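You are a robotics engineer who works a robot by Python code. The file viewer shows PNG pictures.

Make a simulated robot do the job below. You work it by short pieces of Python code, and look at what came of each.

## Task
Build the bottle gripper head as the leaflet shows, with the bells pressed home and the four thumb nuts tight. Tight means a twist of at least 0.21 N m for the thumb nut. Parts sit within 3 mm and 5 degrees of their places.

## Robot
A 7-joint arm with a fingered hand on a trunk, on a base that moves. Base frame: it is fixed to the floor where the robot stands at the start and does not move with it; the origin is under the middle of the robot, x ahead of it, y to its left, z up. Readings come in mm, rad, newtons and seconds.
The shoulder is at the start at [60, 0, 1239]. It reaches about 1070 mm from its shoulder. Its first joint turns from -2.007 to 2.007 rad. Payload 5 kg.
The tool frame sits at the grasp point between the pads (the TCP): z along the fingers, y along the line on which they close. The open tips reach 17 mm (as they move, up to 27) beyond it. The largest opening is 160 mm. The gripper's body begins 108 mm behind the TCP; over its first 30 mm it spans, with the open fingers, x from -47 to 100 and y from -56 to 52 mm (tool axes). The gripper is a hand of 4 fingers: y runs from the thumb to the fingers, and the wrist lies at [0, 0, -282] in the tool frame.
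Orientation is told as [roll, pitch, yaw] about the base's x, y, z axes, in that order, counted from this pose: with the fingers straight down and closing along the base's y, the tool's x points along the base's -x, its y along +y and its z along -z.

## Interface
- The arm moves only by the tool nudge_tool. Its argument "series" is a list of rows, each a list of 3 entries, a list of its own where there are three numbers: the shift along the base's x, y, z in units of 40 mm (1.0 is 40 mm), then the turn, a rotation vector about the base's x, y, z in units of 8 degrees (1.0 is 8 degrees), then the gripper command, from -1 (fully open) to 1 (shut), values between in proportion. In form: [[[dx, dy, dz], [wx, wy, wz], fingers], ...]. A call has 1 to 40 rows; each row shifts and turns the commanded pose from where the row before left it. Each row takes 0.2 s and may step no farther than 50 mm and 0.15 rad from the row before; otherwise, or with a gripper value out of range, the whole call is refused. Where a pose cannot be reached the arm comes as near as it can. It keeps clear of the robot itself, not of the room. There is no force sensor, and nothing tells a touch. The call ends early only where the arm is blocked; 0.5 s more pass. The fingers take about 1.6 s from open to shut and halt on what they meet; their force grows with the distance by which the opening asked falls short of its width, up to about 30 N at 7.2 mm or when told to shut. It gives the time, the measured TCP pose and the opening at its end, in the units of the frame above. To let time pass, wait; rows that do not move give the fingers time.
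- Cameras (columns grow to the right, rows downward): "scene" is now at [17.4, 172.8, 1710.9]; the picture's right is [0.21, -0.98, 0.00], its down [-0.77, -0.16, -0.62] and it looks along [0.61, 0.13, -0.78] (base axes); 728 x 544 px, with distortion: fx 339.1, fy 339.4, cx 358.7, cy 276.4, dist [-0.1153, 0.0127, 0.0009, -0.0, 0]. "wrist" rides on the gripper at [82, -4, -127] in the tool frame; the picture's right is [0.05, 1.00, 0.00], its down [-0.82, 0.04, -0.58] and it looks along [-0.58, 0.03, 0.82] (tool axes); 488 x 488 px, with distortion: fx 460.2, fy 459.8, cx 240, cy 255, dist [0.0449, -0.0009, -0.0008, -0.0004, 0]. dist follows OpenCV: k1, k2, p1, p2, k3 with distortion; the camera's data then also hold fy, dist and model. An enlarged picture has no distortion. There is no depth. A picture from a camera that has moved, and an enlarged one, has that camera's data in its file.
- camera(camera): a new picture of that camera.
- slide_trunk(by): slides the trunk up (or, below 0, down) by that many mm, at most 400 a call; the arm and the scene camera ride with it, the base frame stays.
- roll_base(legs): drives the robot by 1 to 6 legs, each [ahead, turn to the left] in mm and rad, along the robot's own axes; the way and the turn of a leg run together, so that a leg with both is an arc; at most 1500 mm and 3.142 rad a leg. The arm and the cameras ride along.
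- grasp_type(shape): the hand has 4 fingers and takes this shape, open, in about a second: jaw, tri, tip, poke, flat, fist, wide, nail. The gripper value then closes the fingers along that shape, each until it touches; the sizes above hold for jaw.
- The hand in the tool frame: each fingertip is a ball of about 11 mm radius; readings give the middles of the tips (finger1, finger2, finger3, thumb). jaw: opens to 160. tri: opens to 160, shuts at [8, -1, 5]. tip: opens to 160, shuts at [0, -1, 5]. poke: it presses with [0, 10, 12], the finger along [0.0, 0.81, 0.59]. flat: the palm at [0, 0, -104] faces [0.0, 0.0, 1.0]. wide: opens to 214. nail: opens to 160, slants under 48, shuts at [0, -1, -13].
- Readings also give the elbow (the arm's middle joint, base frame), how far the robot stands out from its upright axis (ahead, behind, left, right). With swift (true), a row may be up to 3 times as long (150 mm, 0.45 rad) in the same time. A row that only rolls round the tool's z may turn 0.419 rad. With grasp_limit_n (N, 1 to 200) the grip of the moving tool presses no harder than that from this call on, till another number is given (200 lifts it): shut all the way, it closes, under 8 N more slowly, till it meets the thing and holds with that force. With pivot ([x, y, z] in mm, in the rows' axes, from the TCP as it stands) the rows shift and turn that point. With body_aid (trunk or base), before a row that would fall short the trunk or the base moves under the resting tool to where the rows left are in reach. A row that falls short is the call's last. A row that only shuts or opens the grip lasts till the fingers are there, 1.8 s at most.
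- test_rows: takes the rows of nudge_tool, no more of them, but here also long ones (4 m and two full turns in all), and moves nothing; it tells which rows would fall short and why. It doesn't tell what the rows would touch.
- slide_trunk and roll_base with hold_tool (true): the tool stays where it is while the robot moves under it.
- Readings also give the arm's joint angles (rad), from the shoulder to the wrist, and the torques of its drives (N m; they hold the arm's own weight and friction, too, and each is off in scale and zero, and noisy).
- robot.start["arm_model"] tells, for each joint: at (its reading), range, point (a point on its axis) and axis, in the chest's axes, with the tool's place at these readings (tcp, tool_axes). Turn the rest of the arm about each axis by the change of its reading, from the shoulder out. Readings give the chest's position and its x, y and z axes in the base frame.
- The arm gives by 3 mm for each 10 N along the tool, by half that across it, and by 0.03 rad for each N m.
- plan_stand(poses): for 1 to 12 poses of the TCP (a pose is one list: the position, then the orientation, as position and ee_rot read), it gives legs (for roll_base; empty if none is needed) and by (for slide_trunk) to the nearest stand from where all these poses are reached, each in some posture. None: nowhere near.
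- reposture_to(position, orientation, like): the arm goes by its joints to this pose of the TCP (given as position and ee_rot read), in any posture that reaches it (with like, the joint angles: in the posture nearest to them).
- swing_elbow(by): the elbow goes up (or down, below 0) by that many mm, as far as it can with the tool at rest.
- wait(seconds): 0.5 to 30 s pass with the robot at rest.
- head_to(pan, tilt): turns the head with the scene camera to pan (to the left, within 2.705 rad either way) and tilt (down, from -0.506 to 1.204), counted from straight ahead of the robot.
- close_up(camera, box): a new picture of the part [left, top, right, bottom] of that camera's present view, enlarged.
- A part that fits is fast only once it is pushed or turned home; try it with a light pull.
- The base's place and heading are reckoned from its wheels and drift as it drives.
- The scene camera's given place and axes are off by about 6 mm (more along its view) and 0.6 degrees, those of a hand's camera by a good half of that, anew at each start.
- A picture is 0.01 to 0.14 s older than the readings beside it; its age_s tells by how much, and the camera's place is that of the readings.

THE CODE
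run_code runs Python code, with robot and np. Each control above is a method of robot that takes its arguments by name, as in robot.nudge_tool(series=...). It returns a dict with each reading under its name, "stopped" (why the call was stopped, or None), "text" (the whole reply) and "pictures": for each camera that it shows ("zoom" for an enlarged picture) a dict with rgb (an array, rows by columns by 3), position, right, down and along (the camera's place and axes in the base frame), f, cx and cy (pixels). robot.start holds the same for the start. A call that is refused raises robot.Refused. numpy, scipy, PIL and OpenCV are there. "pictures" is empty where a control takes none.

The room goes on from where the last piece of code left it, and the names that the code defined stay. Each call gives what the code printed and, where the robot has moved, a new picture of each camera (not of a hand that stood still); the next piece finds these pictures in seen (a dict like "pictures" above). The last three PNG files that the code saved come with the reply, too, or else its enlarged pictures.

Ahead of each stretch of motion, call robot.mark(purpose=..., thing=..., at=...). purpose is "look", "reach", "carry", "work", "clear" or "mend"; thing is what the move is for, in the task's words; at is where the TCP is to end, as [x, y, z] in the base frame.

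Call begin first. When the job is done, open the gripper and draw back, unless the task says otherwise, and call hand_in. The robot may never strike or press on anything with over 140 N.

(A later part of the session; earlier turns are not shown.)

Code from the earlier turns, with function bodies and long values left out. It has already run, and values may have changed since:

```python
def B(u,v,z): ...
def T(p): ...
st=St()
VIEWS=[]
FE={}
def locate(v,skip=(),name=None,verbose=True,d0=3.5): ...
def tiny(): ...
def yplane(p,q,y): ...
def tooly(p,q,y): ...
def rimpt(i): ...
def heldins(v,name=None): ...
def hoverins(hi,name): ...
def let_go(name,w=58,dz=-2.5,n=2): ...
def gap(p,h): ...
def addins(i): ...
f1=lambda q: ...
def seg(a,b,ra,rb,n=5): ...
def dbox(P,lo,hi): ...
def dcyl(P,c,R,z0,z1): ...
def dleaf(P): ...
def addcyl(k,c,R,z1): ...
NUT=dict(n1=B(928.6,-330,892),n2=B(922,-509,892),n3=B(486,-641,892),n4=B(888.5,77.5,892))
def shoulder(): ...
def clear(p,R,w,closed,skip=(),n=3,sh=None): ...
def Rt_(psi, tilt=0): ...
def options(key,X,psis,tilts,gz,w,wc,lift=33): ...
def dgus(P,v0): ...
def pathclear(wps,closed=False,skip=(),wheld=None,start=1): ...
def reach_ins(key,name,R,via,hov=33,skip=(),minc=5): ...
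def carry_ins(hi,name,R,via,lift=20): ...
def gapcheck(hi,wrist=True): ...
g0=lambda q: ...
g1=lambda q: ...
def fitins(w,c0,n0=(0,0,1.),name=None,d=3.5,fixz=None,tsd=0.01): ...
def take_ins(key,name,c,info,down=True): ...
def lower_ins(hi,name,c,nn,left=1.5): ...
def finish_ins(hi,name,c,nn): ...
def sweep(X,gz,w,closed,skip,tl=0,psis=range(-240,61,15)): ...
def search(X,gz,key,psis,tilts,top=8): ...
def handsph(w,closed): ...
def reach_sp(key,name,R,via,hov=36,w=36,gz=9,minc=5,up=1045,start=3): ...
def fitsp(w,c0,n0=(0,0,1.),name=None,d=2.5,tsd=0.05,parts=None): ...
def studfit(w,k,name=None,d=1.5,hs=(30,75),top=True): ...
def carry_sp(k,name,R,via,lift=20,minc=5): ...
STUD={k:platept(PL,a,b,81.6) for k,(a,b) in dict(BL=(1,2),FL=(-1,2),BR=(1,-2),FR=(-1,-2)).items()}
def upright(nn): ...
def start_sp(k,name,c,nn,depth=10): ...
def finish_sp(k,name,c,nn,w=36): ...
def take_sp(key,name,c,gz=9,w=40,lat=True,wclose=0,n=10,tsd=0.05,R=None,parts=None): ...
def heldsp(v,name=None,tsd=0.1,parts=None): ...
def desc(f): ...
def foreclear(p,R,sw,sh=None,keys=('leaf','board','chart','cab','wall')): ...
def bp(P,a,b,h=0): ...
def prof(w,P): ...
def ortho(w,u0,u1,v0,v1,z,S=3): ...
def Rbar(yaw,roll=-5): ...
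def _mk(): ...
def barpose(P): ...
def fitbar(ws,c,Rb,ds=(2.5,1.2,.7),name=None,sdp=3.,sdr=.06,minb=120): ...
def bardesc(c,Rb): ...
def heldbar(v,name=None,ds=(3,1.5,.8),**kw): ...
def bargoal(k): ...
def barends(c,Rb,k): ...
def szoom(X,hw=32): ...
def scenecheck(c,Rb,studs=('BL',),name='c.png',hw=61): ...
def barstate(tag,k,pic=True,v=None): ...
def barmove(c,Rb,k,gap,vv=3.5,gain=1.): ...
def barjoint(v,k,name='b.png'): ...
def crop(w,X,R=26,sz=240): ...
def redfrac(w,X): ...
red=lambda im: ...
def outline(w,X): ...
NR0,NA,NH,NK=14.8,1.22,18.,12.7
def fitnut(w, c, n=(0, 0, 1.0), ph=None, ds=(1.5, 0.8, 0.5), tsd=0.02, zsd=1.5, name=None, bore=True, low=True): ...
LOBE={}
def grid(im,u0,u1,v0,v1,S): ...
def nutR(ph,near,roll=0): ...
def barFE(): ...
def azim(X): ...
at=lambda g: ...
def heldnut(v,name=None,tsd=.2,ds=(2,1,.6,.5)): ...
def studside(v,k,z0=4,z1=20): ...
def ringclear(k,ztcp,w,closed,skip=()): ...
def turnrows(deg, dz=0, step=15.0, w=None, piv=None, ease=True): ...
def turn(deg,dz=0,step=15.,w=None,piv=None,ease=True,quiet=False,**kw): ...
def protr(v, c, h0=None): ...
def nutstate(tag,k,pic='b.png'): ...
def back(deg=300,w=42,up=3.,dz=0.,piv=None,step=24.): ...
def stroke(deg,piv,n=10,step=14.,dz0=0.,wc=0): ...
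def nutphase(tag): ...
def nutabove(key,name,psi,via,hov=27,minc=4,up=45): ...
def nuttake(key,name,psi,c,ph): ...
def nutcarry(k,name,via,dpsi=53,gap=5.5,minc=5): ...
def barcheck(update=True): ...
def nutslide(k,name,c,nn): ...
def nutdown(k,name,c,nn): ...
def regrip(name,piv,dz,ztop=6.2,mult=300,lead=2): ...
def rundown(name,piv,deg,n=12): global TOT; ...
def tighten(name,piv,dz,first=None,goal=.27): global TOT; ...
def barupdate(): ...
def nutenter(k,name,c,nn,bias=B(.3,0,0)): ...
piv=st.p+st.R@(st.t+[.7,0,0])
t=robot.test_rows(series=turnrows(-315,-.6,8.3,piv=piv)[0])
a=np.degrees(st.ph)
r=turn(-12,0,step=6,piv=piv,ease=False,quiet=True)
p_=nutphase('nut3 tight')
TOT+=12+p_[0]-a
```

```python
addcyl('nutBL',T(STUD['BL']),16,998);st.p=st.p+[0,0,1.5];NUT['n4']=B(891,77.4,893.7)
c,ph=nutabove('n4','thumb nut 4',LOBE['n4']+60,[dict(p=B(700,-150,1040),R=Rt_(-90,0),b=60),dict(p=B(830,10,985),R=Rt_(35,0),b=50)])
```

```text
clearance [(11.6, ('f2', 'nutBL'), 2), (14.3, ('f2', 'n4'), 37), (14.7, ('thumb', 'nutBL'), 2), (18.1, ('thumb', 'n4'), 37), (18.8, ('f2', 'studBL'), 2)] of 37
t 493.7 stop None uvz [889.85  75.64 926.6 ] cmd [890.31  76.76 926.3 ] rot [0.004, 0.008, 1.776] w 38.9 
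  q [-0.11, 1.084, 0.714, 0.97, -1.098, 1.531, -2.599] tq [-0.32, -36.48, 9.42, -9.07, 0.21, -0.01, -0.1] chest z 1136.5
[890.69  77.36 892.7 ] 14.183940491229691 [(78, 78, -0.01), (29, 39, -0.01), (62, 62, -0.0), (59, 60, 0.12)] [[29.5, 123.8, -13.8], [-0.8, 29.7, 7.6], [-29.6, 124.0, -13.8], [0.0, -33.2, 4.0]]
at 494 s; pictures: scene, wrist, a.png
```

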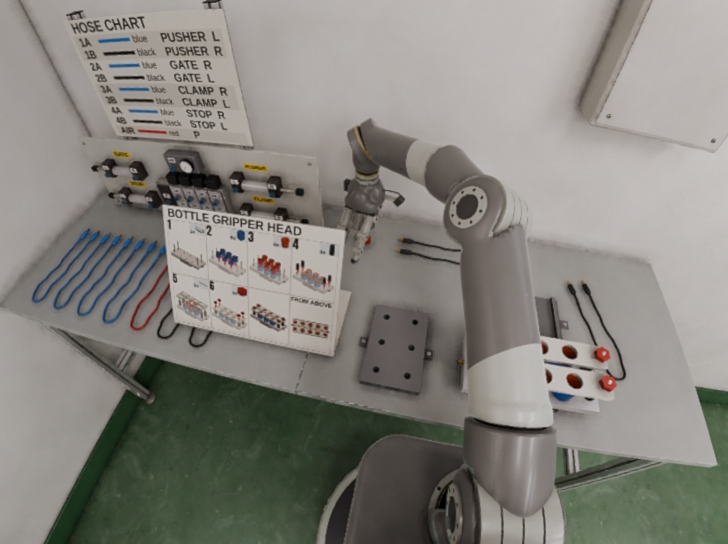

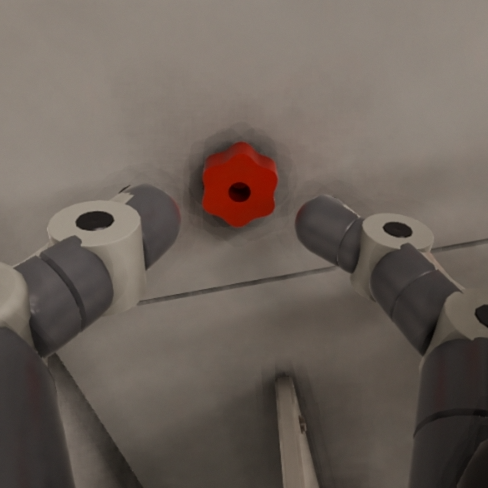

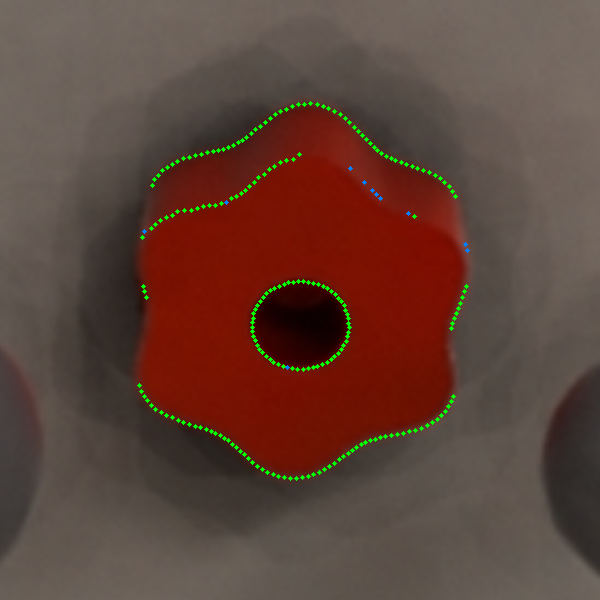

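```python
nuttake('n4','thumb nut 4',74.3,c+[0,0,.2],ph)
```

```text
t 494.9 stop None uvz [890.53  76.3  900.4 ] cmd [889.99  76.73 898.3 ] rot [0.003, 0.004, 1.768] w 38.9 
  q [-0.108, 1.115, 0.707, 0.986, -1.093, 1.475, -2.559] tq [-0.71, -35.52, 8.73, -9.14, 0.22, 0.12, -0.06] chest z 1136.5
open [-0.72  0.6   6.57] [(78, 78, -0.01), (33, 39, 0.0), (62, 62, -0.01), (60, 60, 0.13)] [[29.5, 123.8, -13.8], [-0.8, 29.7, 7.6], [-29.6, 124.0, -13.8], [0.0, -33.2, 4.0]]
t 495.5 stop None uvz [888.73  75.87 898.7 ] cmd [888.91  76.95 897.13] rot [0.003, 0.003, 1.768] w 39.2 
  q [-0.105, 1.112, 0.707, 0.995, -1.091, 1.47, -2.552] tq [-1.04, -35.09, 8.57, -9.07, 0.02, 0.04, -0.16] chest z 1136.5
open [-1.17 -1.    5.85] [(78, 78, -0.01), (40, 46, 0.0), (62, 62, -0.0), (58, 60, 0.14)] [[29.5, 123.8, -13.8], [-0.2, 30.2, 5.7], [-29.6, 124.0, -13.8], [0.0, -33.2, 4.0]]
t 496.2 stop None uvz [888.65  75.92 899.1 ] cmd [888.91  76.95 897.13] rot [0.003, 0.004, 1.768] w 26.0 
  q [-0.106, 1.112, 0.707, 0.995, -1.091, 1.47, -2.552] tq [-0.4, -35.12, 8.92, -8.99, 0.11, 0.04, -0.15] chest z 1136.5
  tips [0.1, 23.8, 7.2] [0.4, -26.5, 3.8]
nut in tool [-1.09 -0.33  6.04] tilt in tool [0.5 1.2] phase 0.1 tilt uv [-1.3 -0.2] [(77, 78, -0.01), (33, 37, -0.0), (62, 62, -0.0), (55, 60, 0.13)]
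at 496 s; pictures: scene, wrist, a.png, b.png
```

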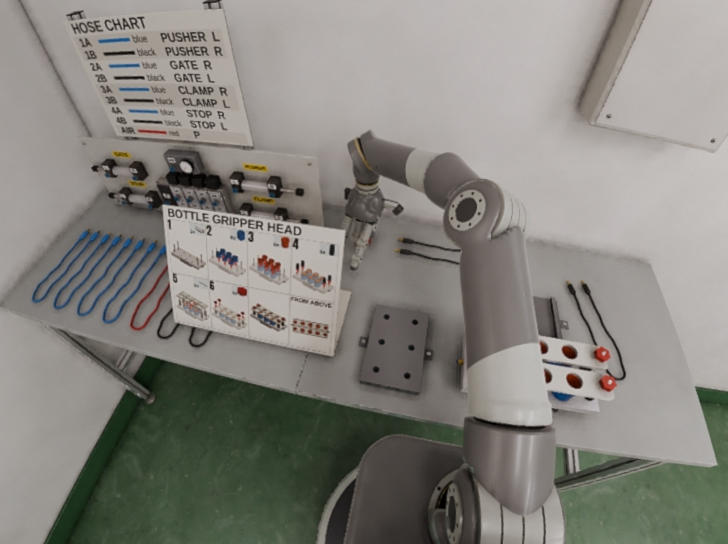

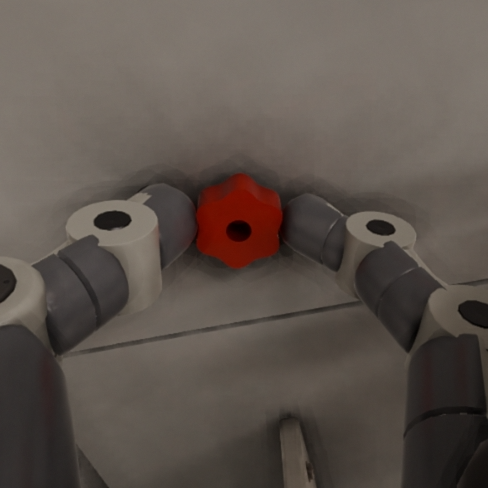

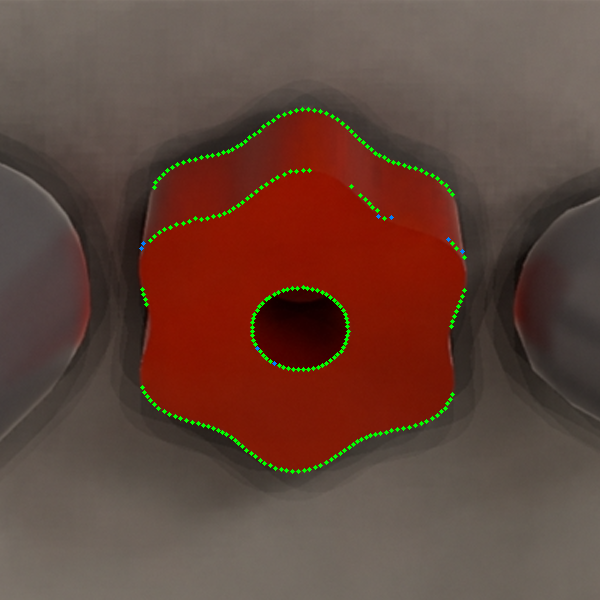

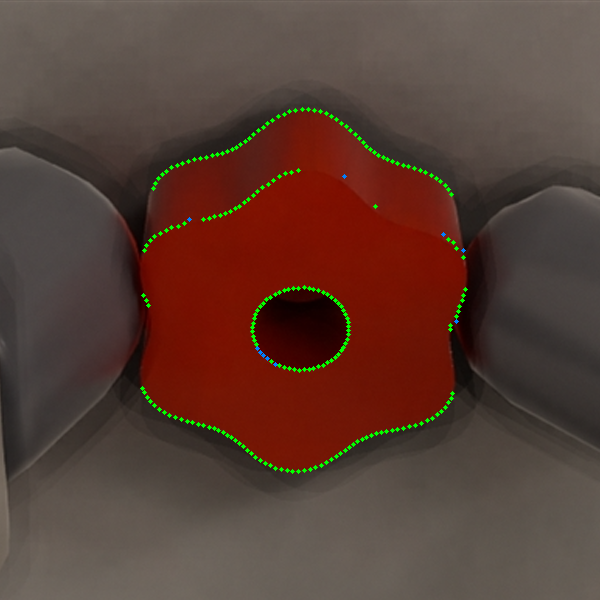

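```python
c,nn=nutcarry('FL','thumb nut 4',[dict(p=B(810,-40,1000),R=Rt_(62,0),b=60),dict(p=B(560,-190,1054),R=True,b=30)],dpsi=51,gap=6)
```

```text
clearance [(16.5, ('f2', 'studFL'), 19), (19.9, ('thumb', 'studFL'), 19), (21.8, ('f2', 'table'), 4), (23.8, ('f1', 'table'), 4), (23.8, ('f3', 'table'), 4)] of 19
19 rows
every row is in reach
fingertips at the last pose, as now bent (base frame): [[439.0, 21.0, 1020.0], [543.0, 26.0, 998.0], [453.0, 79.0, 1020.0], [593.0, 14.0, 1001.0]]
t 500.4 stop None uvz [ 512.46 -237.52 1032.8 ] cmd [ 513.23 -239.62 1032.31] rot [0.002, 0.0, 1.325] w 27.6 
  q [0.468, -0.279, 0.368, 2.477, -0.169, 1.091, -2.889] tq [-0.57, -5.93, -0.69, -9.99, -0.11, -0.03, -0.03] chest z 1136.9
loc {'hF64': (53, np.float64(0.06)), 'eFb': (41, np.float64(0.09)), 'hB64': (43, np.float64(0.07)), 'eBb': (15, np.float64(0.03)), 'eBf': (35, np.float64(0.1))} 
  true-cmd [-1.41 -0.16  1.23] [ 1.24 -0.64 -1.03] true-prior [-0.15 -1.55  0.48  0.7  -1.79 -0.75] sd [0.1  0.15 0.35 1.99 2.06 1.1 ]
nut in tool [-1.33 -1.15  5.24] tilt in tool [0.9 0.5] phase 0.3 tilt uv [-1.1 -0.4] [(78, 78, -0.01), (5, 11, 0.21), (62, 62, -0.01), (52, 60, 0.14)]
top [ 0.03  0.23 26.04] foot [0.37 0.35 8.04]
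at 500 s; pictures: scene, wrist, a.png, b.png
```

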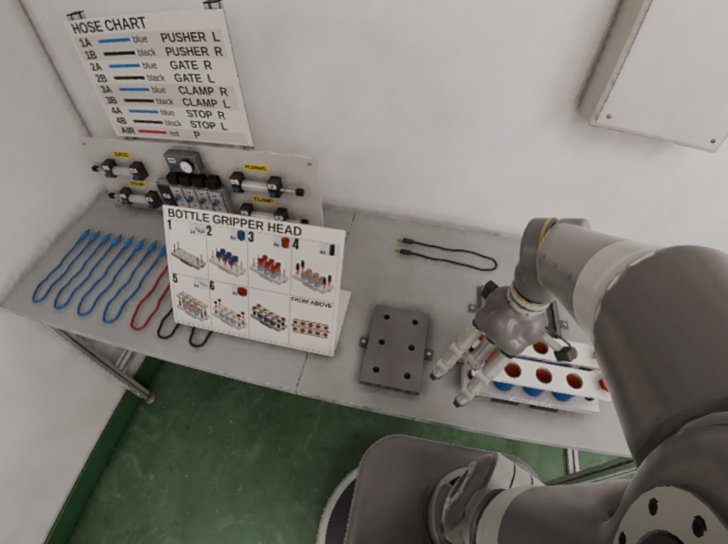

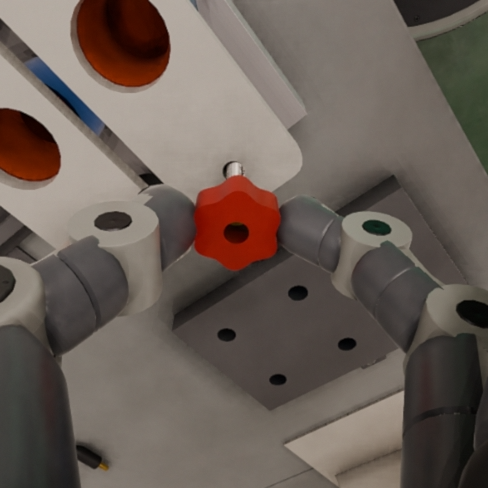

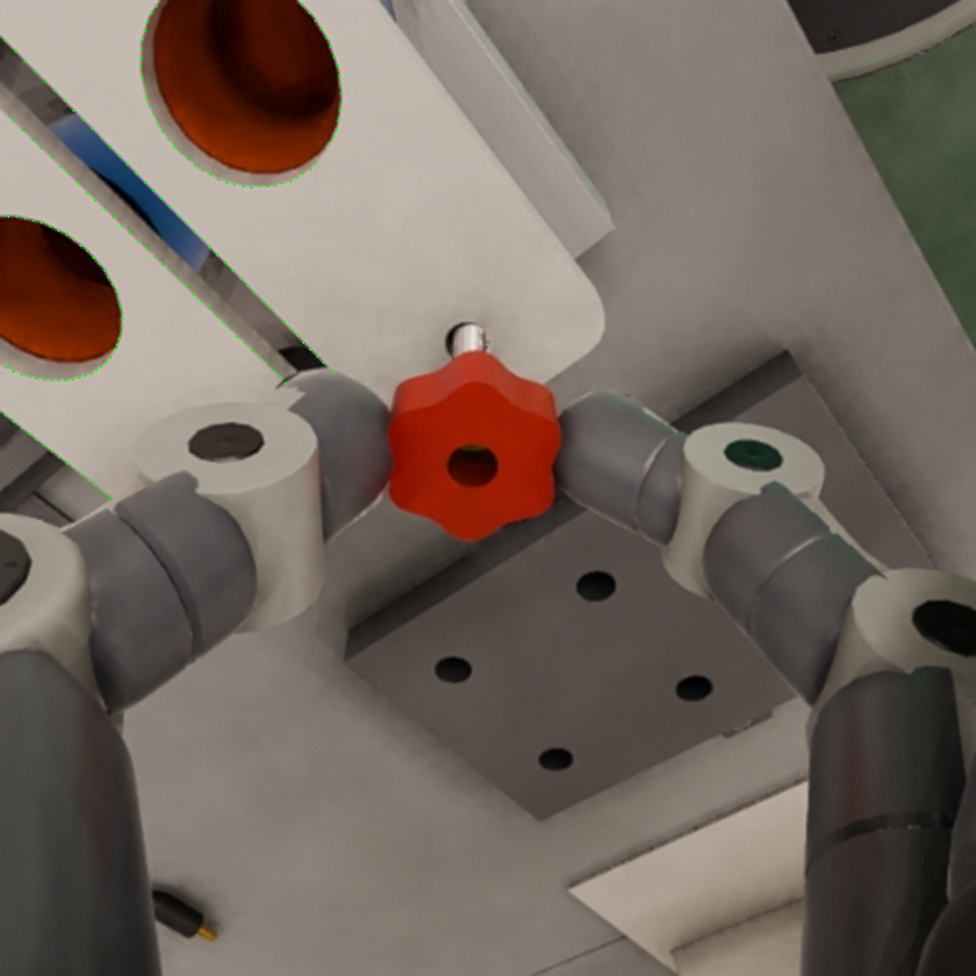

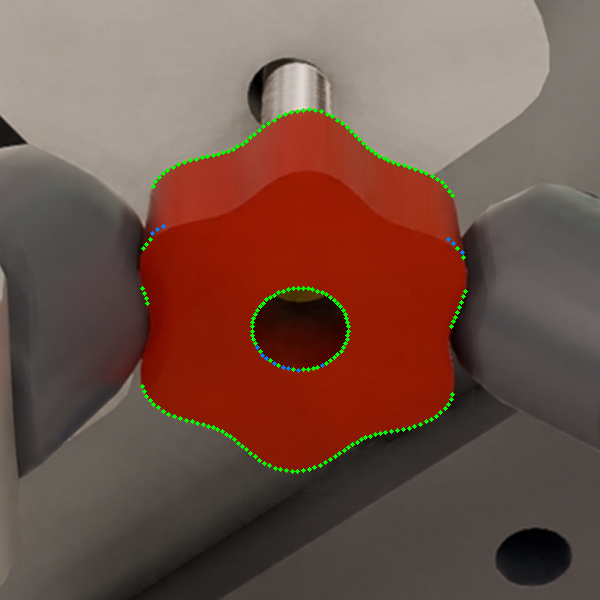

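```python
c,nn=nutenter('FL','thumb nut 4',c,nn)
c,nn=nutdown('FL','thumb nut 4',c,nn)
```

```text
t 501.2 stop None uvz [ 513.79 -239.1  1030.2 ] cmd [ 513.16 -239.97 1026.77] rot [0.0, 0.0, 1.325] w 27.6 
  q [0.415, -0.264, 0.321, 2.482, -0.183, 1.072, -2.864] tq [-0.26, -6.73, -1.5, -9.89, 0.1, -0.04, -0.15] chest z 1136.7
nut in tool [-1.35 -1.15  5.27] tilt in tool [0.9 0.6] phase 0.3 tilt uv [-1.  -0.3] [(78, 78, -0.01), (4, 11, 0.23), (62, 62, -0.01), (50, 60, 0.14)]
near [-0.04 -1.24  3.86]
t 502.3 stop None uvz [ 514.15 -238.84 1020.2 ] cmd [ 513.21 -238.73 1018.41] rot [0.0, 0.001, 1.325] w 27.6 
  q [0.414, -0.248, 0.326, 2.494, -0.175, 1.037, -2.845] tq [-0.57, -6.87, -0.49, -10.04, 0.11, -0.01, -0.1] chest z 1136.7
loc {'eFb': (34, np.float64(0.06)), 'eFf': (34, np.float64(0.06)), 'hB64': (35, np.float64(0.19)), 'eBf': (31, np.float64(0.09))} 
  true-cmd [ 0.56 -1.04 -0.99] [ 2.21 -1.28  0.  ] true-prior [ 0.45 -0.42 -2.15  2.44 -1.96 -0.84] sd [0.08 0.16 0.25 2.25 2.27 1.44]
nut in tool [-1.31 -1.15  5.24] tilt in tool [1.  0.7] phase 0.2 tilt uv [-1.3 -0.3] [(78, 78, -0.01), (10, 15, 0.14), (62, 62, -0.02), (45, 60, 0.14)]
foot [ 2.07  0.35 -8.08]
Traceback (most recent call last):
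  File "code218", line 1, in <module>
    c,nn=nutenter('FL','thumb nut 4',c,nn)
         ~~~~~~~~^^^^^^^^^^^^^^^^^^^^^^^^^
  File "code211", line 8, in nutenter
    assert f[2]<-2.5 and abs(st.t[2]-t0[2])<.4 and np.abs(f[:2]).max()<1.6,'did not enter'
           ^^^^^^^^^^^^^^^^^^^^^^^^^^^^^^^^^^^^^^^^^^^^^^^^^^^^^^^^^^^^^^^
AssertionError: did not enter
at 502 s; pictures: scene, wrist, a.png, b.png
```

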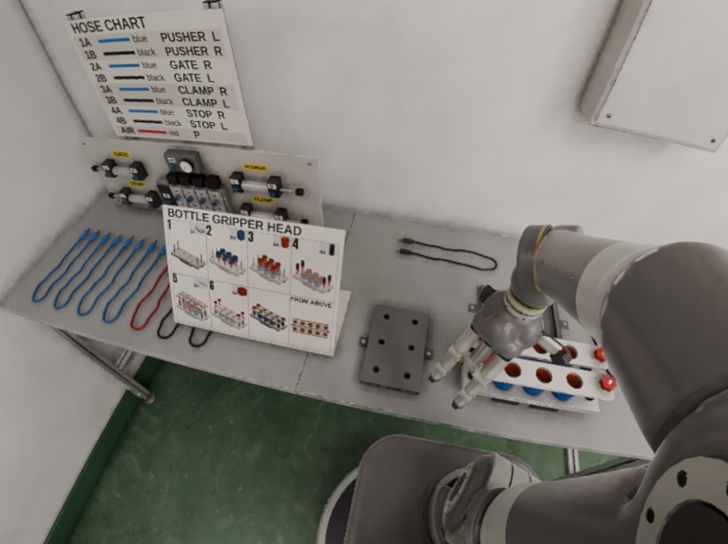

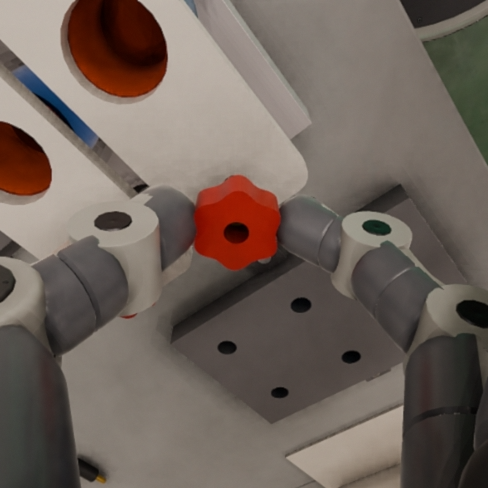

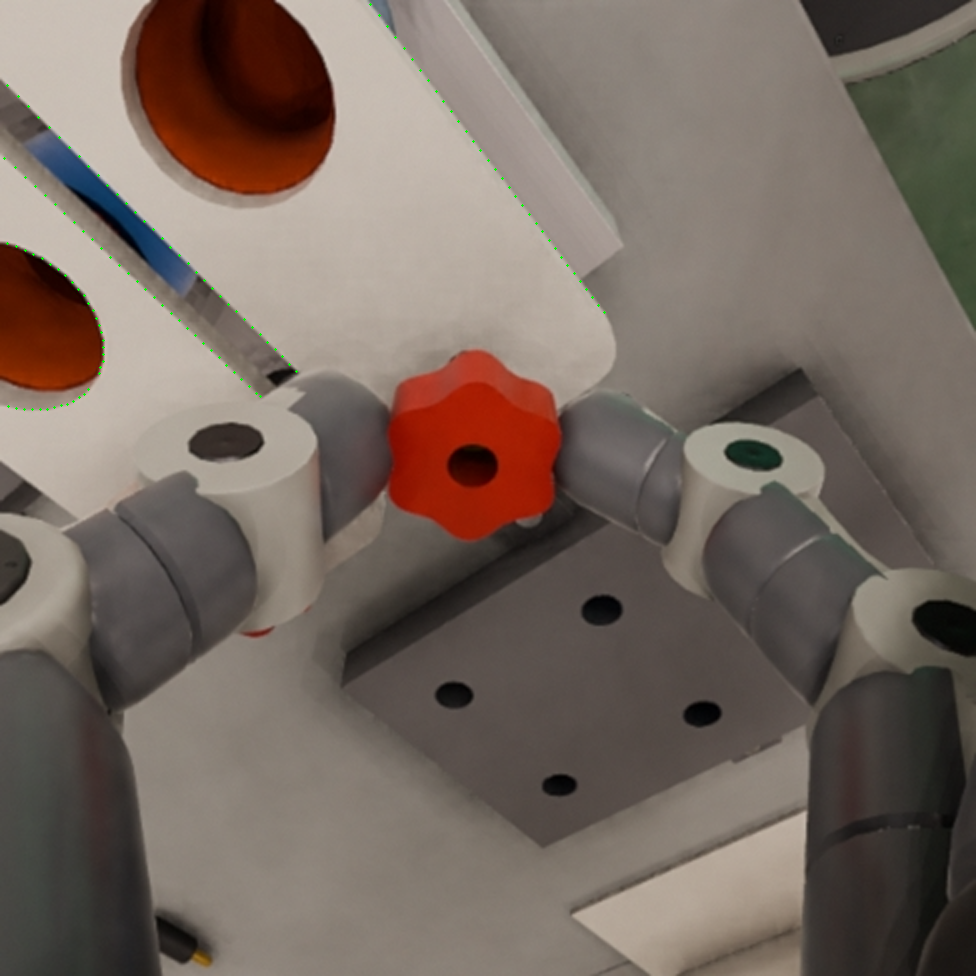

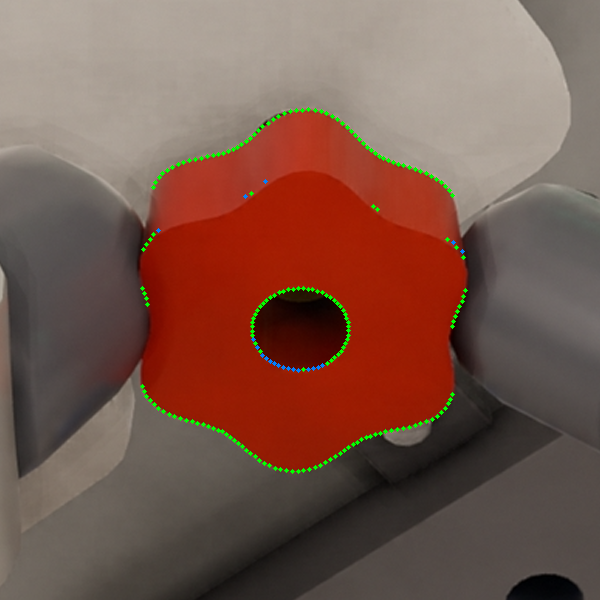

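```python
print(FE.keys())
FE_bak=dict(FE)
FE.pop('eFf',None)
v=VIEWS[-1]; locate(v,name='a.png'); c,nn=heldnut(v)
print(T(c-NH*nn)-T(STUD['FL']), nn)
```

```text
dict_keys(['stFL', 'stBR', 'stFR', 'stBL', 'hF64', 'hF0', 'hF-64', 'eFb', 'eFf', 'eFl', 'eFr', 'hB64', 'hB0', 'hB-64', 'eBb', 'eBf', 'eBl', 'eBr'])
loc {'hF64': (59, np.float64(0.09)), 'eFb': (34, np.float64(0.11)), 'hB64': (35, np.float64(0.08)), 'eBf': (31, np.float64(0.07))} 
  true-cmd [-0.76 -1.47  1.48] [0.84 0.72 1.35] true-prior [-0.52 -1.4   0.32  1.07  0.03  0.5 ] sd [0.12 0.15 0.34 2.14 2.24 1.15]
nut in tool [-1.31 -1.15  5.24] tilt in tool [1.  0.7] phase 0.2 tilt uv [-1.2 -0.3] [(78, 78, -0.01), (10, 15, 0.14), (62, 62, -0.02), (45, 60, 0.14)]
[ 1.01 -0.09 -5.62] [-0.02 -0.01  1.  ]
at 502 s; pictures: a.png
```

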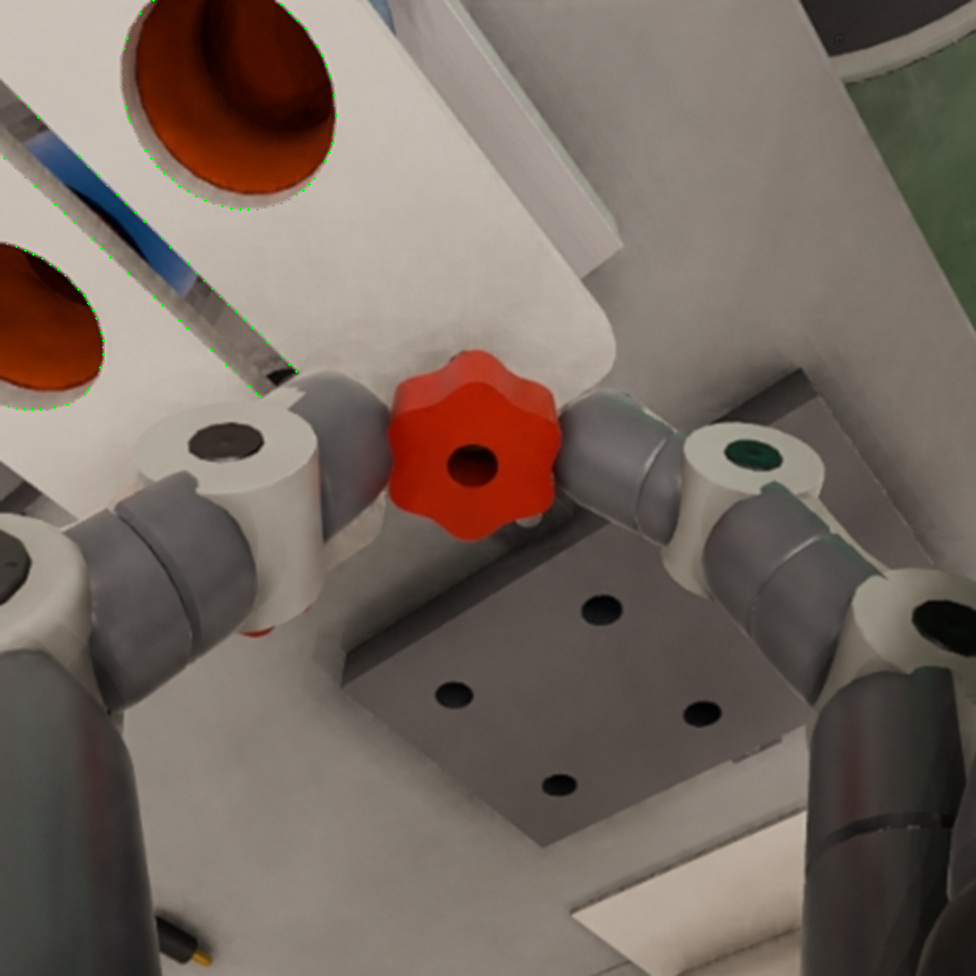

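```python
print(T(st.p), st.r.keys() if hasattr(st.r,'keys') else None)
print(T(np.array(st.r['position'])) if 'position' in st.r else None)
tiny()
```

```text
[ 513.21 -238.73 1018.41] dict_keys(['stopped', 'text', 'time_s', 'position', 'ee_rot', 'grip_width', 'shape', 'fingertips', 'joint angles', 'joint torques', 'elbow', "joints allow a turn about the tool's z of", 'trunk travel left (down, up)', 'robot x, y, heading', 'stands out', 'chest position', 'chest axes', 'head pan, tilt', 'pictures'])
[ 514.15 -238.84 1020.2 ]
at 502 s; pictures: t.png
```

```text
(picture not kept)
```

```python
robot.mark(purpose='carry',thing='thumb nut 4',at=[float(x) for x in st.p+[0,0,-15]])
c,nn=nutdown('FL','thumb nut 4',c,nn)
print(T(st.p),T(np.array(st.r['position'])),st.t)
```

```text
t 503.6 stop None uvz [ 513.74 -238.97 1006.3 ] cmd [ 512.63 -238.63 1003.33] rot [0.002, 0.001, 1.325] w 27.6 
  q [0.412, -0.22, 0.332, 2.515, -0.164, 0.981, -2.819] tq [-0.73, -7.31, -0.72, -8.9, 0.13, 0.22, -0.13] chest z 1136.7
nut in tool [-1.29 -1.22  4.97] tilt in tool [1.1 0.2] phase 0.3 tilt uv [-0.8 -0.7] [(79, 79, 0.0), (15, 16, 0.13), (62, 62, -0.01), (46, 60, 0.15)]
   foot [  0.24  -0.02 -18.62] true-cmd [-0.87 -1.52  3.29] stud out (60, 0.9, 3.0) j7 None
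[ 512.63 -238.63 1003.33] [ 513.74 -238.97 1006.3 ] [-1.29 -1.22  4.97]
at 504 s; pictures: scene, wrist, b.png
```

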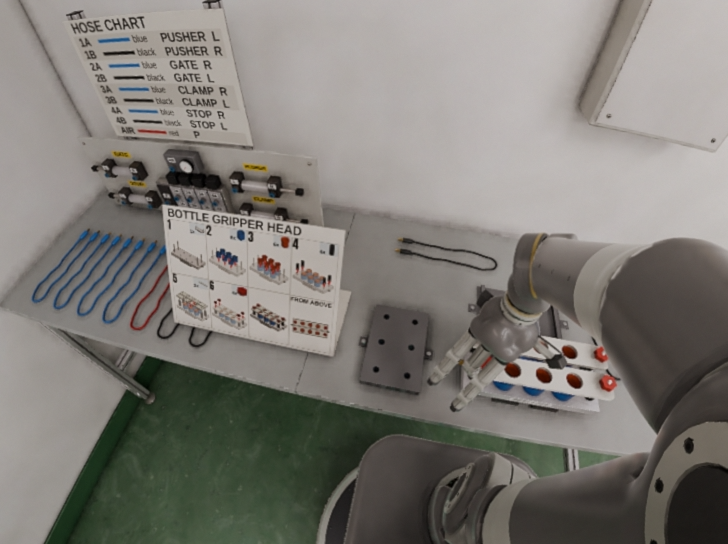

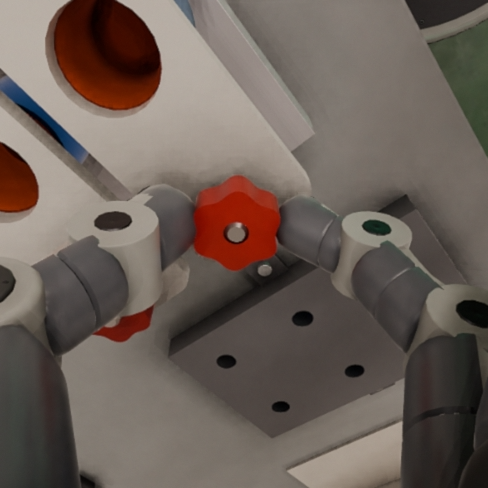

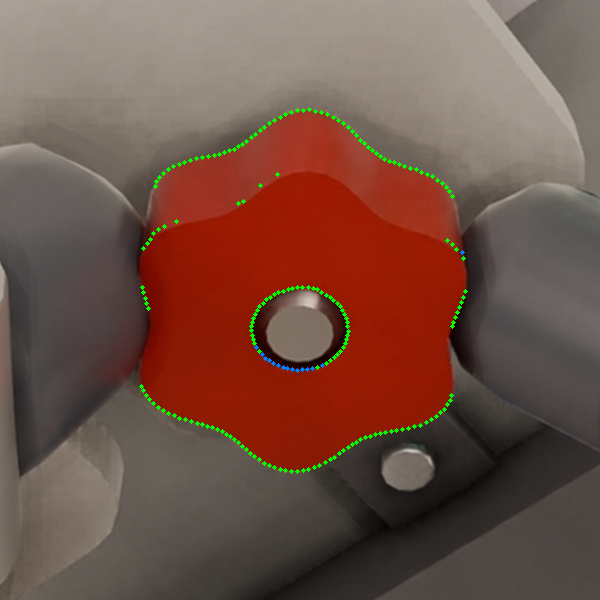

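```python
piv=st.p+st.R@(st.t+[.7,0,0]); TOT=0
print(T(piv))
print(robot.test_rows(series=turnrows(-315,-.6,8.3,piv=piv)[0])['text'])
tiny()
```

```text
[ 513.94 -239.    998.36]
every row is in reach
fingertips at the last pose, as now bent (base frame): [[489.0, -61.0, 1008.0], [547.0, 9.0, 1000.0], [458.0, -10.0, 1007.0], [589.0, 34.0, 1001.0]]
at 504 s; pictures: scene, wrist, t.png
```

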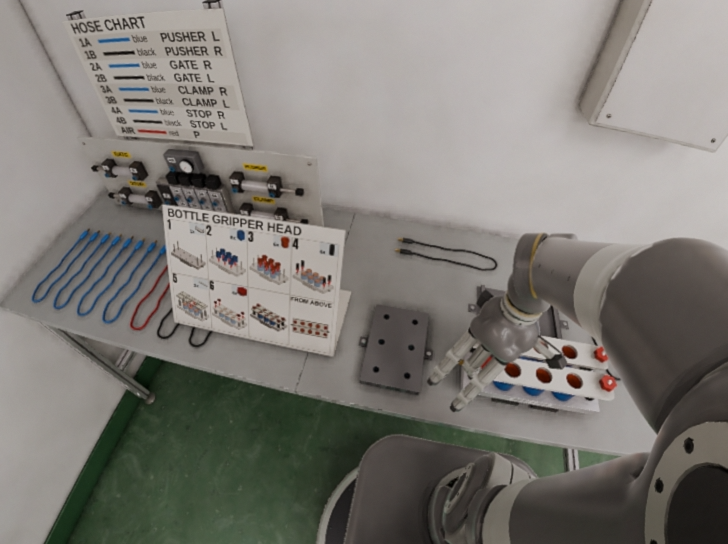

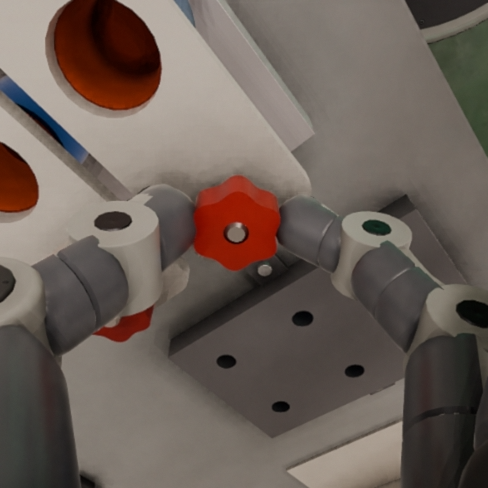

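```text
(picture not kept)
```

```python
robot.mark(purpose='work',thing='thumb nut 4',at=[float(x) for x in st.p])
r=turn(-315,-.6,step=14,piv=piv); p_=nutphase('nut4 turn'); TOT+=315+p_[0]; print(TOT,p_)
print(T(st.p),T(np.array(st.r['position'])),st.t)
```

```text
t 508.7 stop None uvz [ 513.64 -240.26 1005.6 ] cmd [ 512.75 -239.67 1002.73] rot [0.003, -0.002, 2.112] w 26.8 
  q [0.887, -0.286, 0.75, 2.515, -0.01, 1.004, 2.494] tq [-0.5, -3.79, -2.38, -9.44, -0.06, 0.04, -0.1] chest z 1137.0
309.2 (np.float64(-5.8), np.float64(-53.3), array([-1.4, -1.2,  5.1]), (58, 1.87, 2.98))
[ 512.75 -239.67 1002.73] [ 513.64 -240.26 1005.6 ] [-1.42 -1.24  5.12]
at 509 s; pictures: scene, wrist, b.png
```

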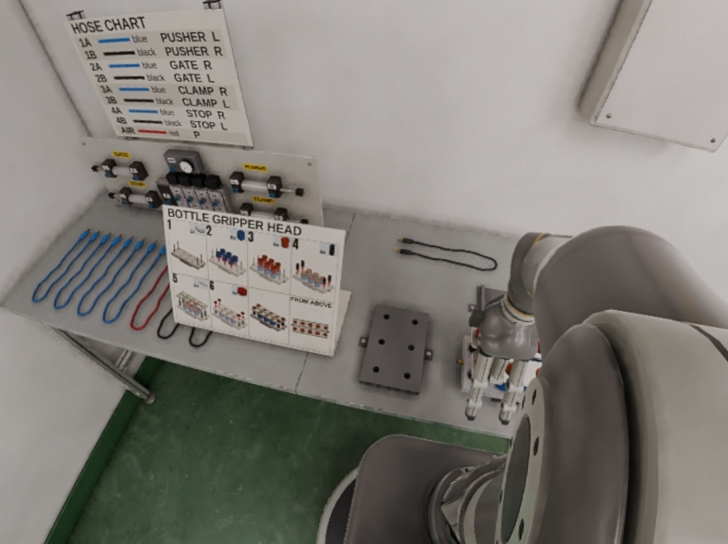

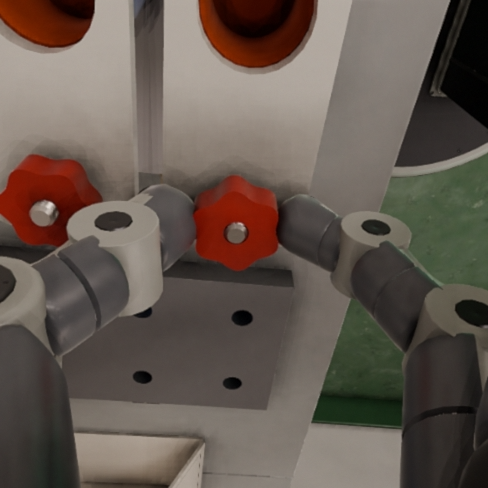

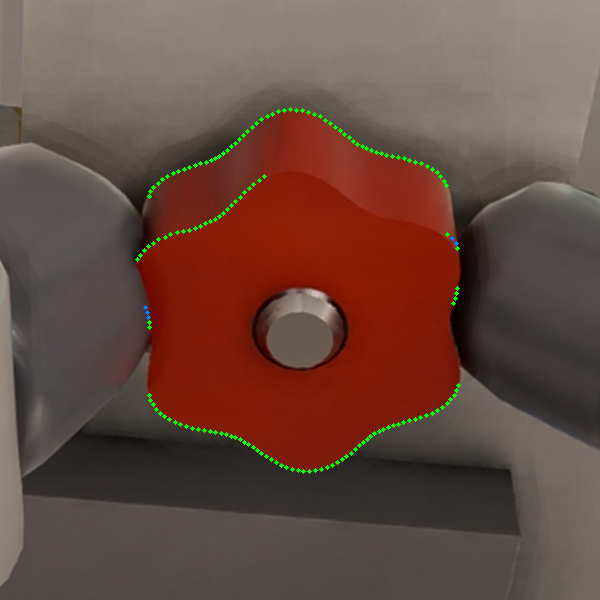

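```python
regrip('nut4',piv,dz=1.0);rundown('nut4',piv,306)
print(T(st.p),T(np.array(st.r['position'])),st.t)
```

```text
t 513.1 stop None uvz [ 512.99 -238.02 1006.7 ] cmd [ 512.69 -238.47 1003.73] rot [0.002, -0.001, 1.209] w 42.3 
  q [-0.024, -0.208, -0.066, 2.517, -0.272, 0.97, -2.578] tq [-0.28, -7.08, 0.3, -9.61, 0.06, 0.11, -0.09] chest z 1136.8
  back (np.float64(2.3), np.float64(-113.6), array([-1.3, -1.8,  6.4]), (59, 2.01, 2.99)) j7 -2.578
t 519.4 stop None uvz [ 515.34 -240.01 1007.  ] cmd [ 512.78 -239.7  1002.67] rot [0.005, 0.0, 2.142] w 25.9 
  q [0.834, -0.274, 0.705, 2.512, -0.033, 1.004, 2.485] tq [-1.04, -4.84, -2.57, -9.85, 0.29, 0.12, -0.11] chest z 1135.3
  turned 615 (np.float64(2.1), np.float64(-59.4), array([-1.5, -1.1,  6.7]), (60, 2.96, 2.97)) j7 2.485 tq -0.11
[ 512.78 -239.7  1002.67] [ 515.34 -240.01 1007.  ] [-1.51 -1.1   6.74]
at 519 s; pictures: scene, wrist, b.png
```

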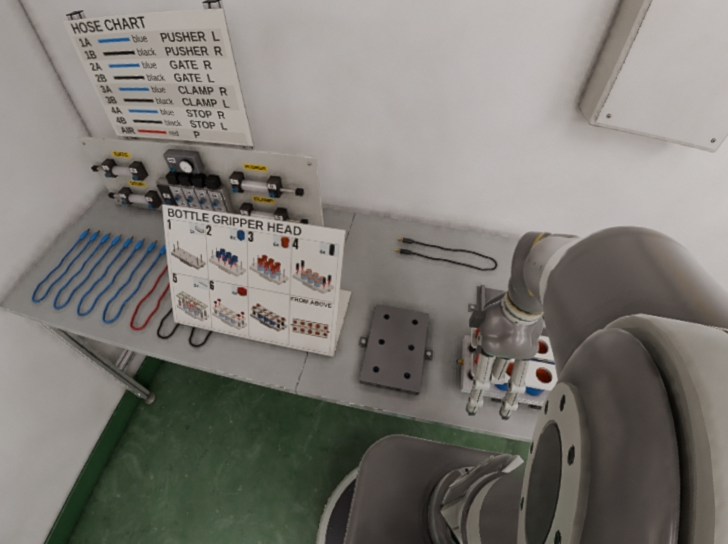

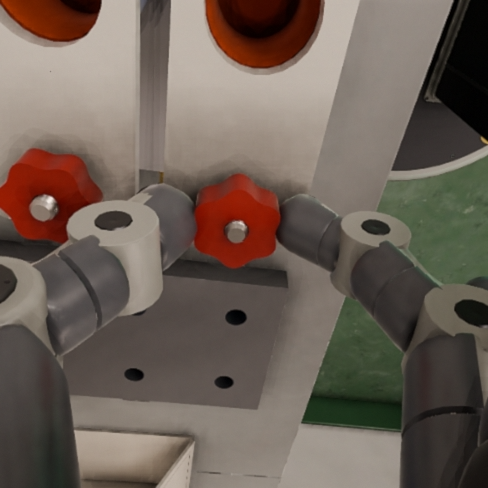

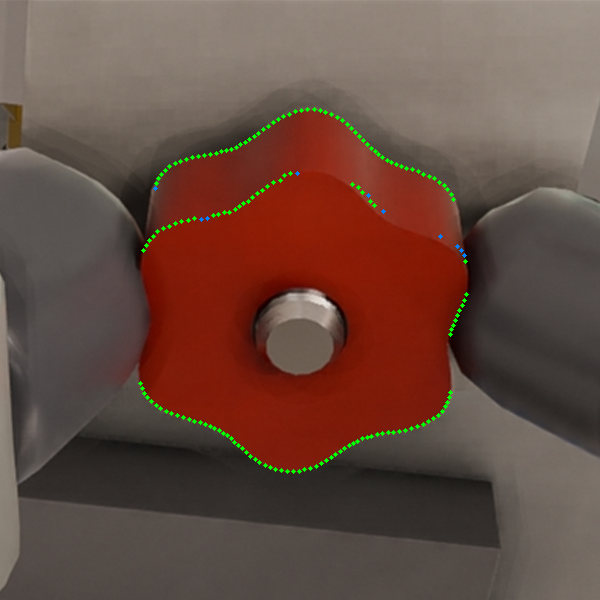

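```python
p_=regrip('nut4',piv,dz=-.9)
print(T(st.p),T(np.array(st.r['position'])),st.t)
```

```text
t 523.8 stop None uvz [ 513.22 -237.8  1006.4 ] cmd [ 512.75 -238.34 1001.77] rot [0.001, -0.001, 1.1] w 40.4 
  q [-0.026, -0.206, -0.066, 2.519, -0.274, 0.969, -2.464] tq [-0.47, -7.4, 0.96, -10.05, 0.19, -0.1, -0.1] chest z 1137.4
  back (np.float64(1.9), np.float64(-119.2), array([-1.7, -1.8,  6.8]), (59, 3.23, 3.0)) j7 -2.464
[ 512.75 -238.34 1001.77] [ 513.22 -237.8  1006.4 ] [-1.66 -1.8   6.8 ]
at 524 s; pictures: scene, wrist, b.png
```

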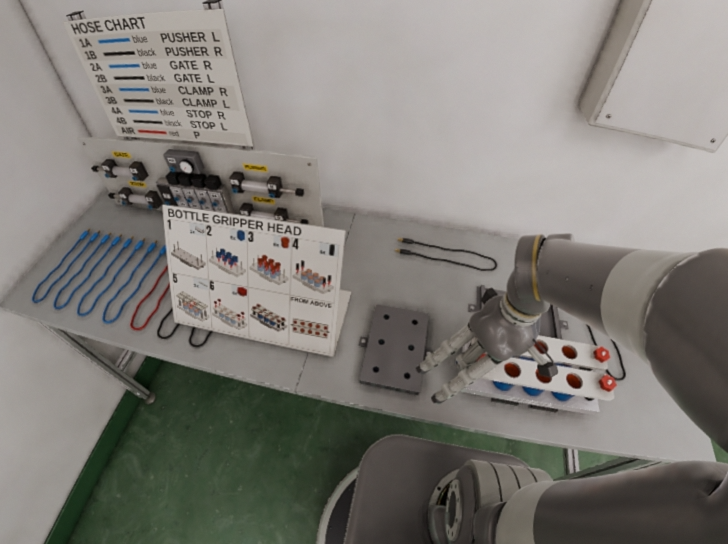

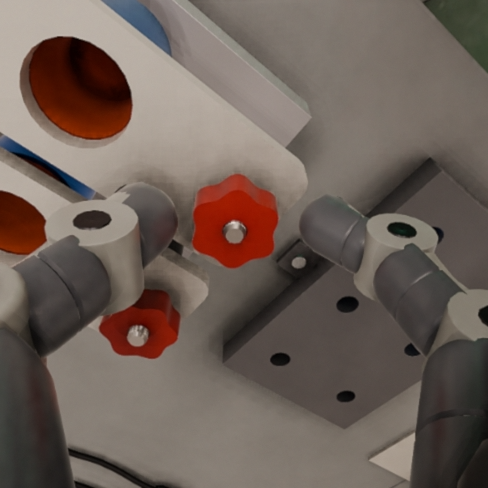

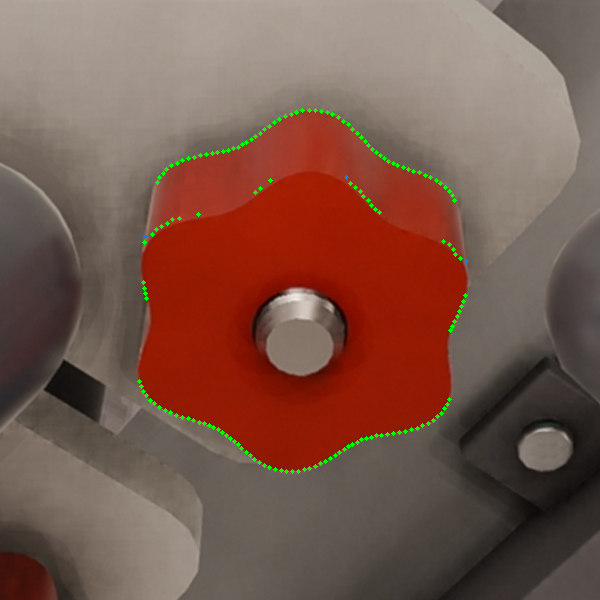

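```python
p_=rundown('nut4',piv,304)
print(T(st.p),T(np.array(st.r['position'])),st.t)
```

```text
t 530.3 stop None uvz [ 513.01 -240.39 1004.5 ] cmd [ 512.73 -239.62 1000.71] rot [0.004, 0.003, 2.075] w 24.6 
  q [0.808, -0.269, 0.684, 2.517, -0.042, 0.993, 2.571] tq [-0.61, -5.2, -2.74, -9.58, -0.32, 0.27, -0.09] chest z 1137.2
  turned 919 (np.float64(1.8), np.float64(-63.2), array([-1.5, -1.2,  6.9]), (58, 4.04, 2.98)) j7 2.571 tq -0.09
[ 512.73 -239.62 1000.71] [ 513.01 -240.39 1004.5 ] [-1.53 -1.24  6.94]
at 530 s; pictures: scene, wrist, b.png
```

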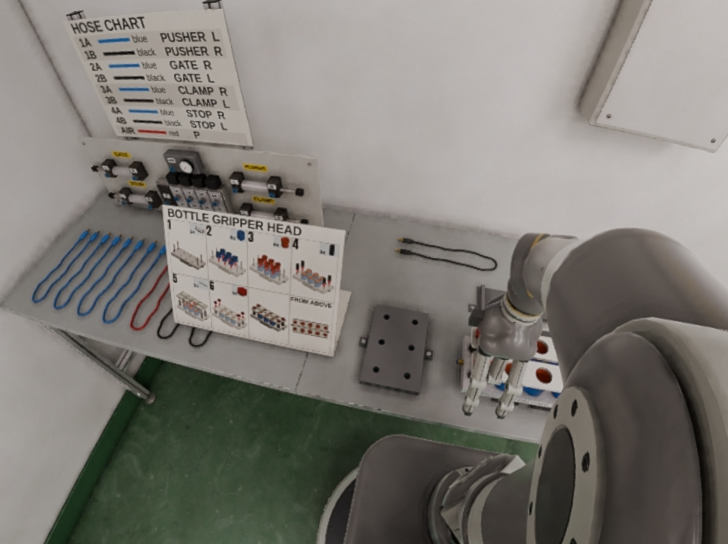

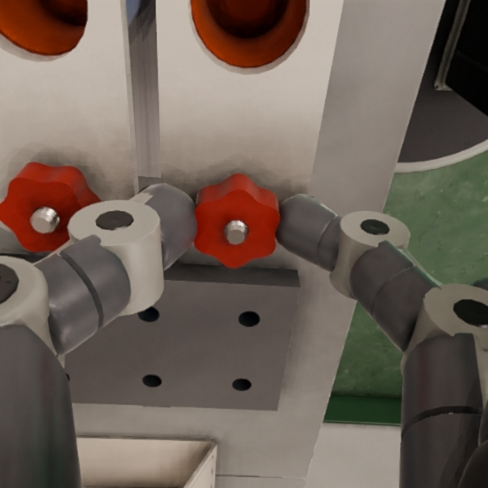

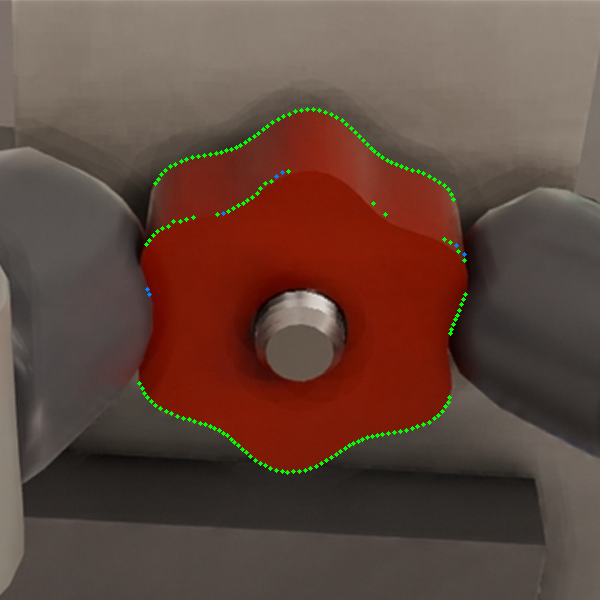

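```python
tighten('nut4',piv,dz=-1.0,first=205)
print(TOT,T(st.p),T(np.array(st.r['position'])),st.t)
```

```text
t 535.3 stop None uvz [ 513.12 -238.2  1003.9 ] cmd [ 512.76 -238.33  999.71] rot [0.001, 0.0, 1.081] w 41.8 
  q [-0.056, -0.204, -0.098, 2.52, -0.278, 0.962, -2.443] tq [-0.51, -8.31, 0.88, -9.49, 0.06, 0.04, -0.09] chest z 1137.2
  back (np.float64(4.6), np.float64(-122.7), array([-2. , -1.1,  6.2]), (59, 4.16, 2.98)) j7 -2.443
t 540.5 stop None uvz [ 516.75 -238.15 1003.9 ] cmd [ 514.72 -240.11  999.  ] rot [0.002, 0.005, -2.494] w 26.4 
  q [0.459, -0.216, 0.374, 2.517, -0.147, 0.96, 0.991] tq [0.31, -8.02, -2.36, -8.42, -0.81, 0.63, 0.19] chest z 1136.5
  turned 1114 (np.float64(-5.1), np.float64(42.0), array([-3.2, -1.1,  5.5]), (60, 4.2, 3.0)) j7 0.991 tq 0.19
  turned 1117 (np.float64(-12.1), np.float64(39.0), array([-2.7, -1. ,  5.7]), (60, 4.23, 2.99)) j7 1.166 tq 0.13
  turned 1131 (np.float64(-18.1), np.float64(25.0), array([-1.7, -1. ,  5.7]), (59, 4.36, 2.99)) j7 1.492 tq 0.26
  turned 1140 (np.float64(-19.8), np.float64(16.6), array([-1.5, -1.1,  6.1]), (60, 4.41, 2.98)) j7 1.649 tq 0.29
1139.6111973504458 [ 513.83 -240.35  998.86] [ 514.4  -239.87 1004.2 ] [-1.46 -1.1   6.09]
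at 543 s; pictures: scene, wrist, b.png
```

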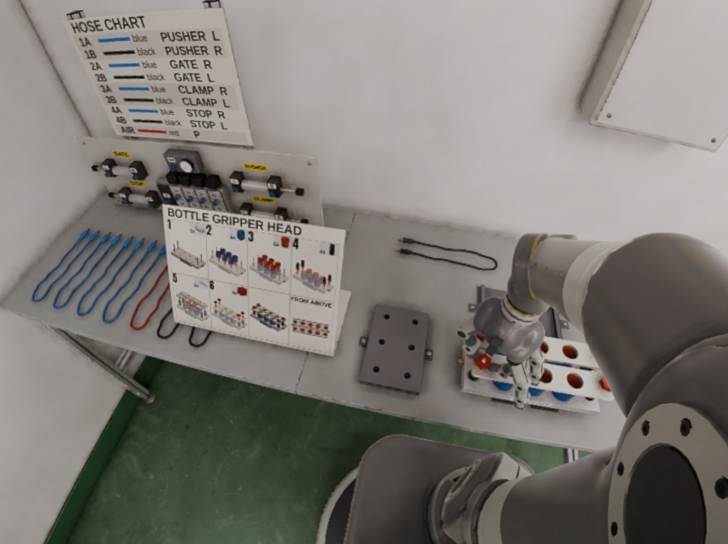

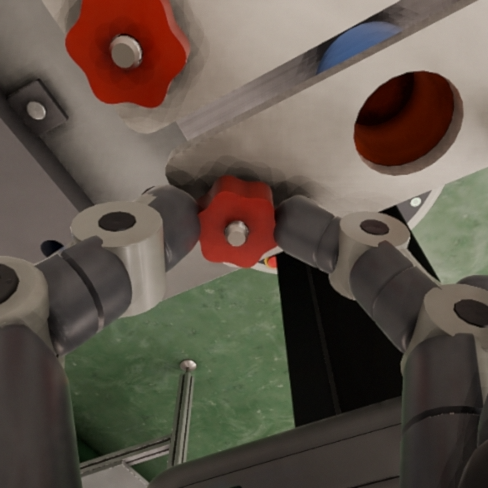

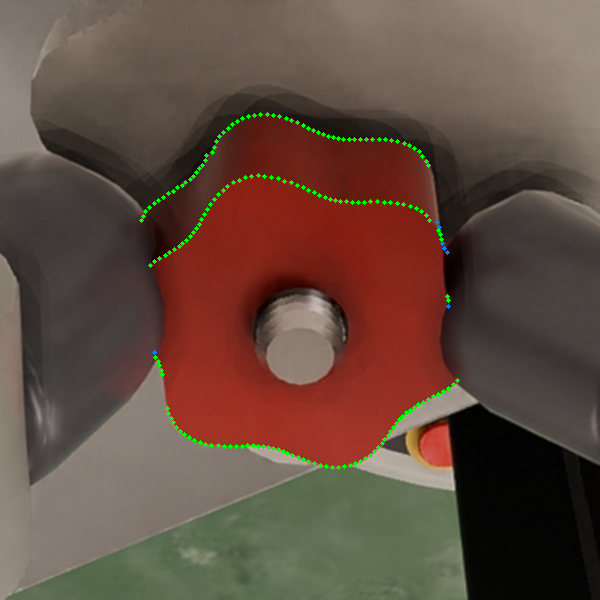

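```python
tq=[]
for i in range(6):
    r=robot.camera(camera='wrist')
    tq.append(r.get('joint torques',[None]*7)[6])
print(tq, r['time_s'] if 'time_s' in r else None)
tiny()
```

```text
[None, None, None, None, None, None] None
at 543 s; pictures: t.png
```

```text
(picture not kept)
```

```python
tq=[robot.wait(seconds=.5)['joint torques'][6] for i in range(2)]
print(tq); print(nutphase('nut4 hold'))
```

```text
[0.32, 0.33]
(np.float64(-19.8), np.float64(16.6), array([-1.5, -1.1,  6.1]), (59, 4.42, 2.98))
at 544 s; pictures: scene, wrist, b.png
```

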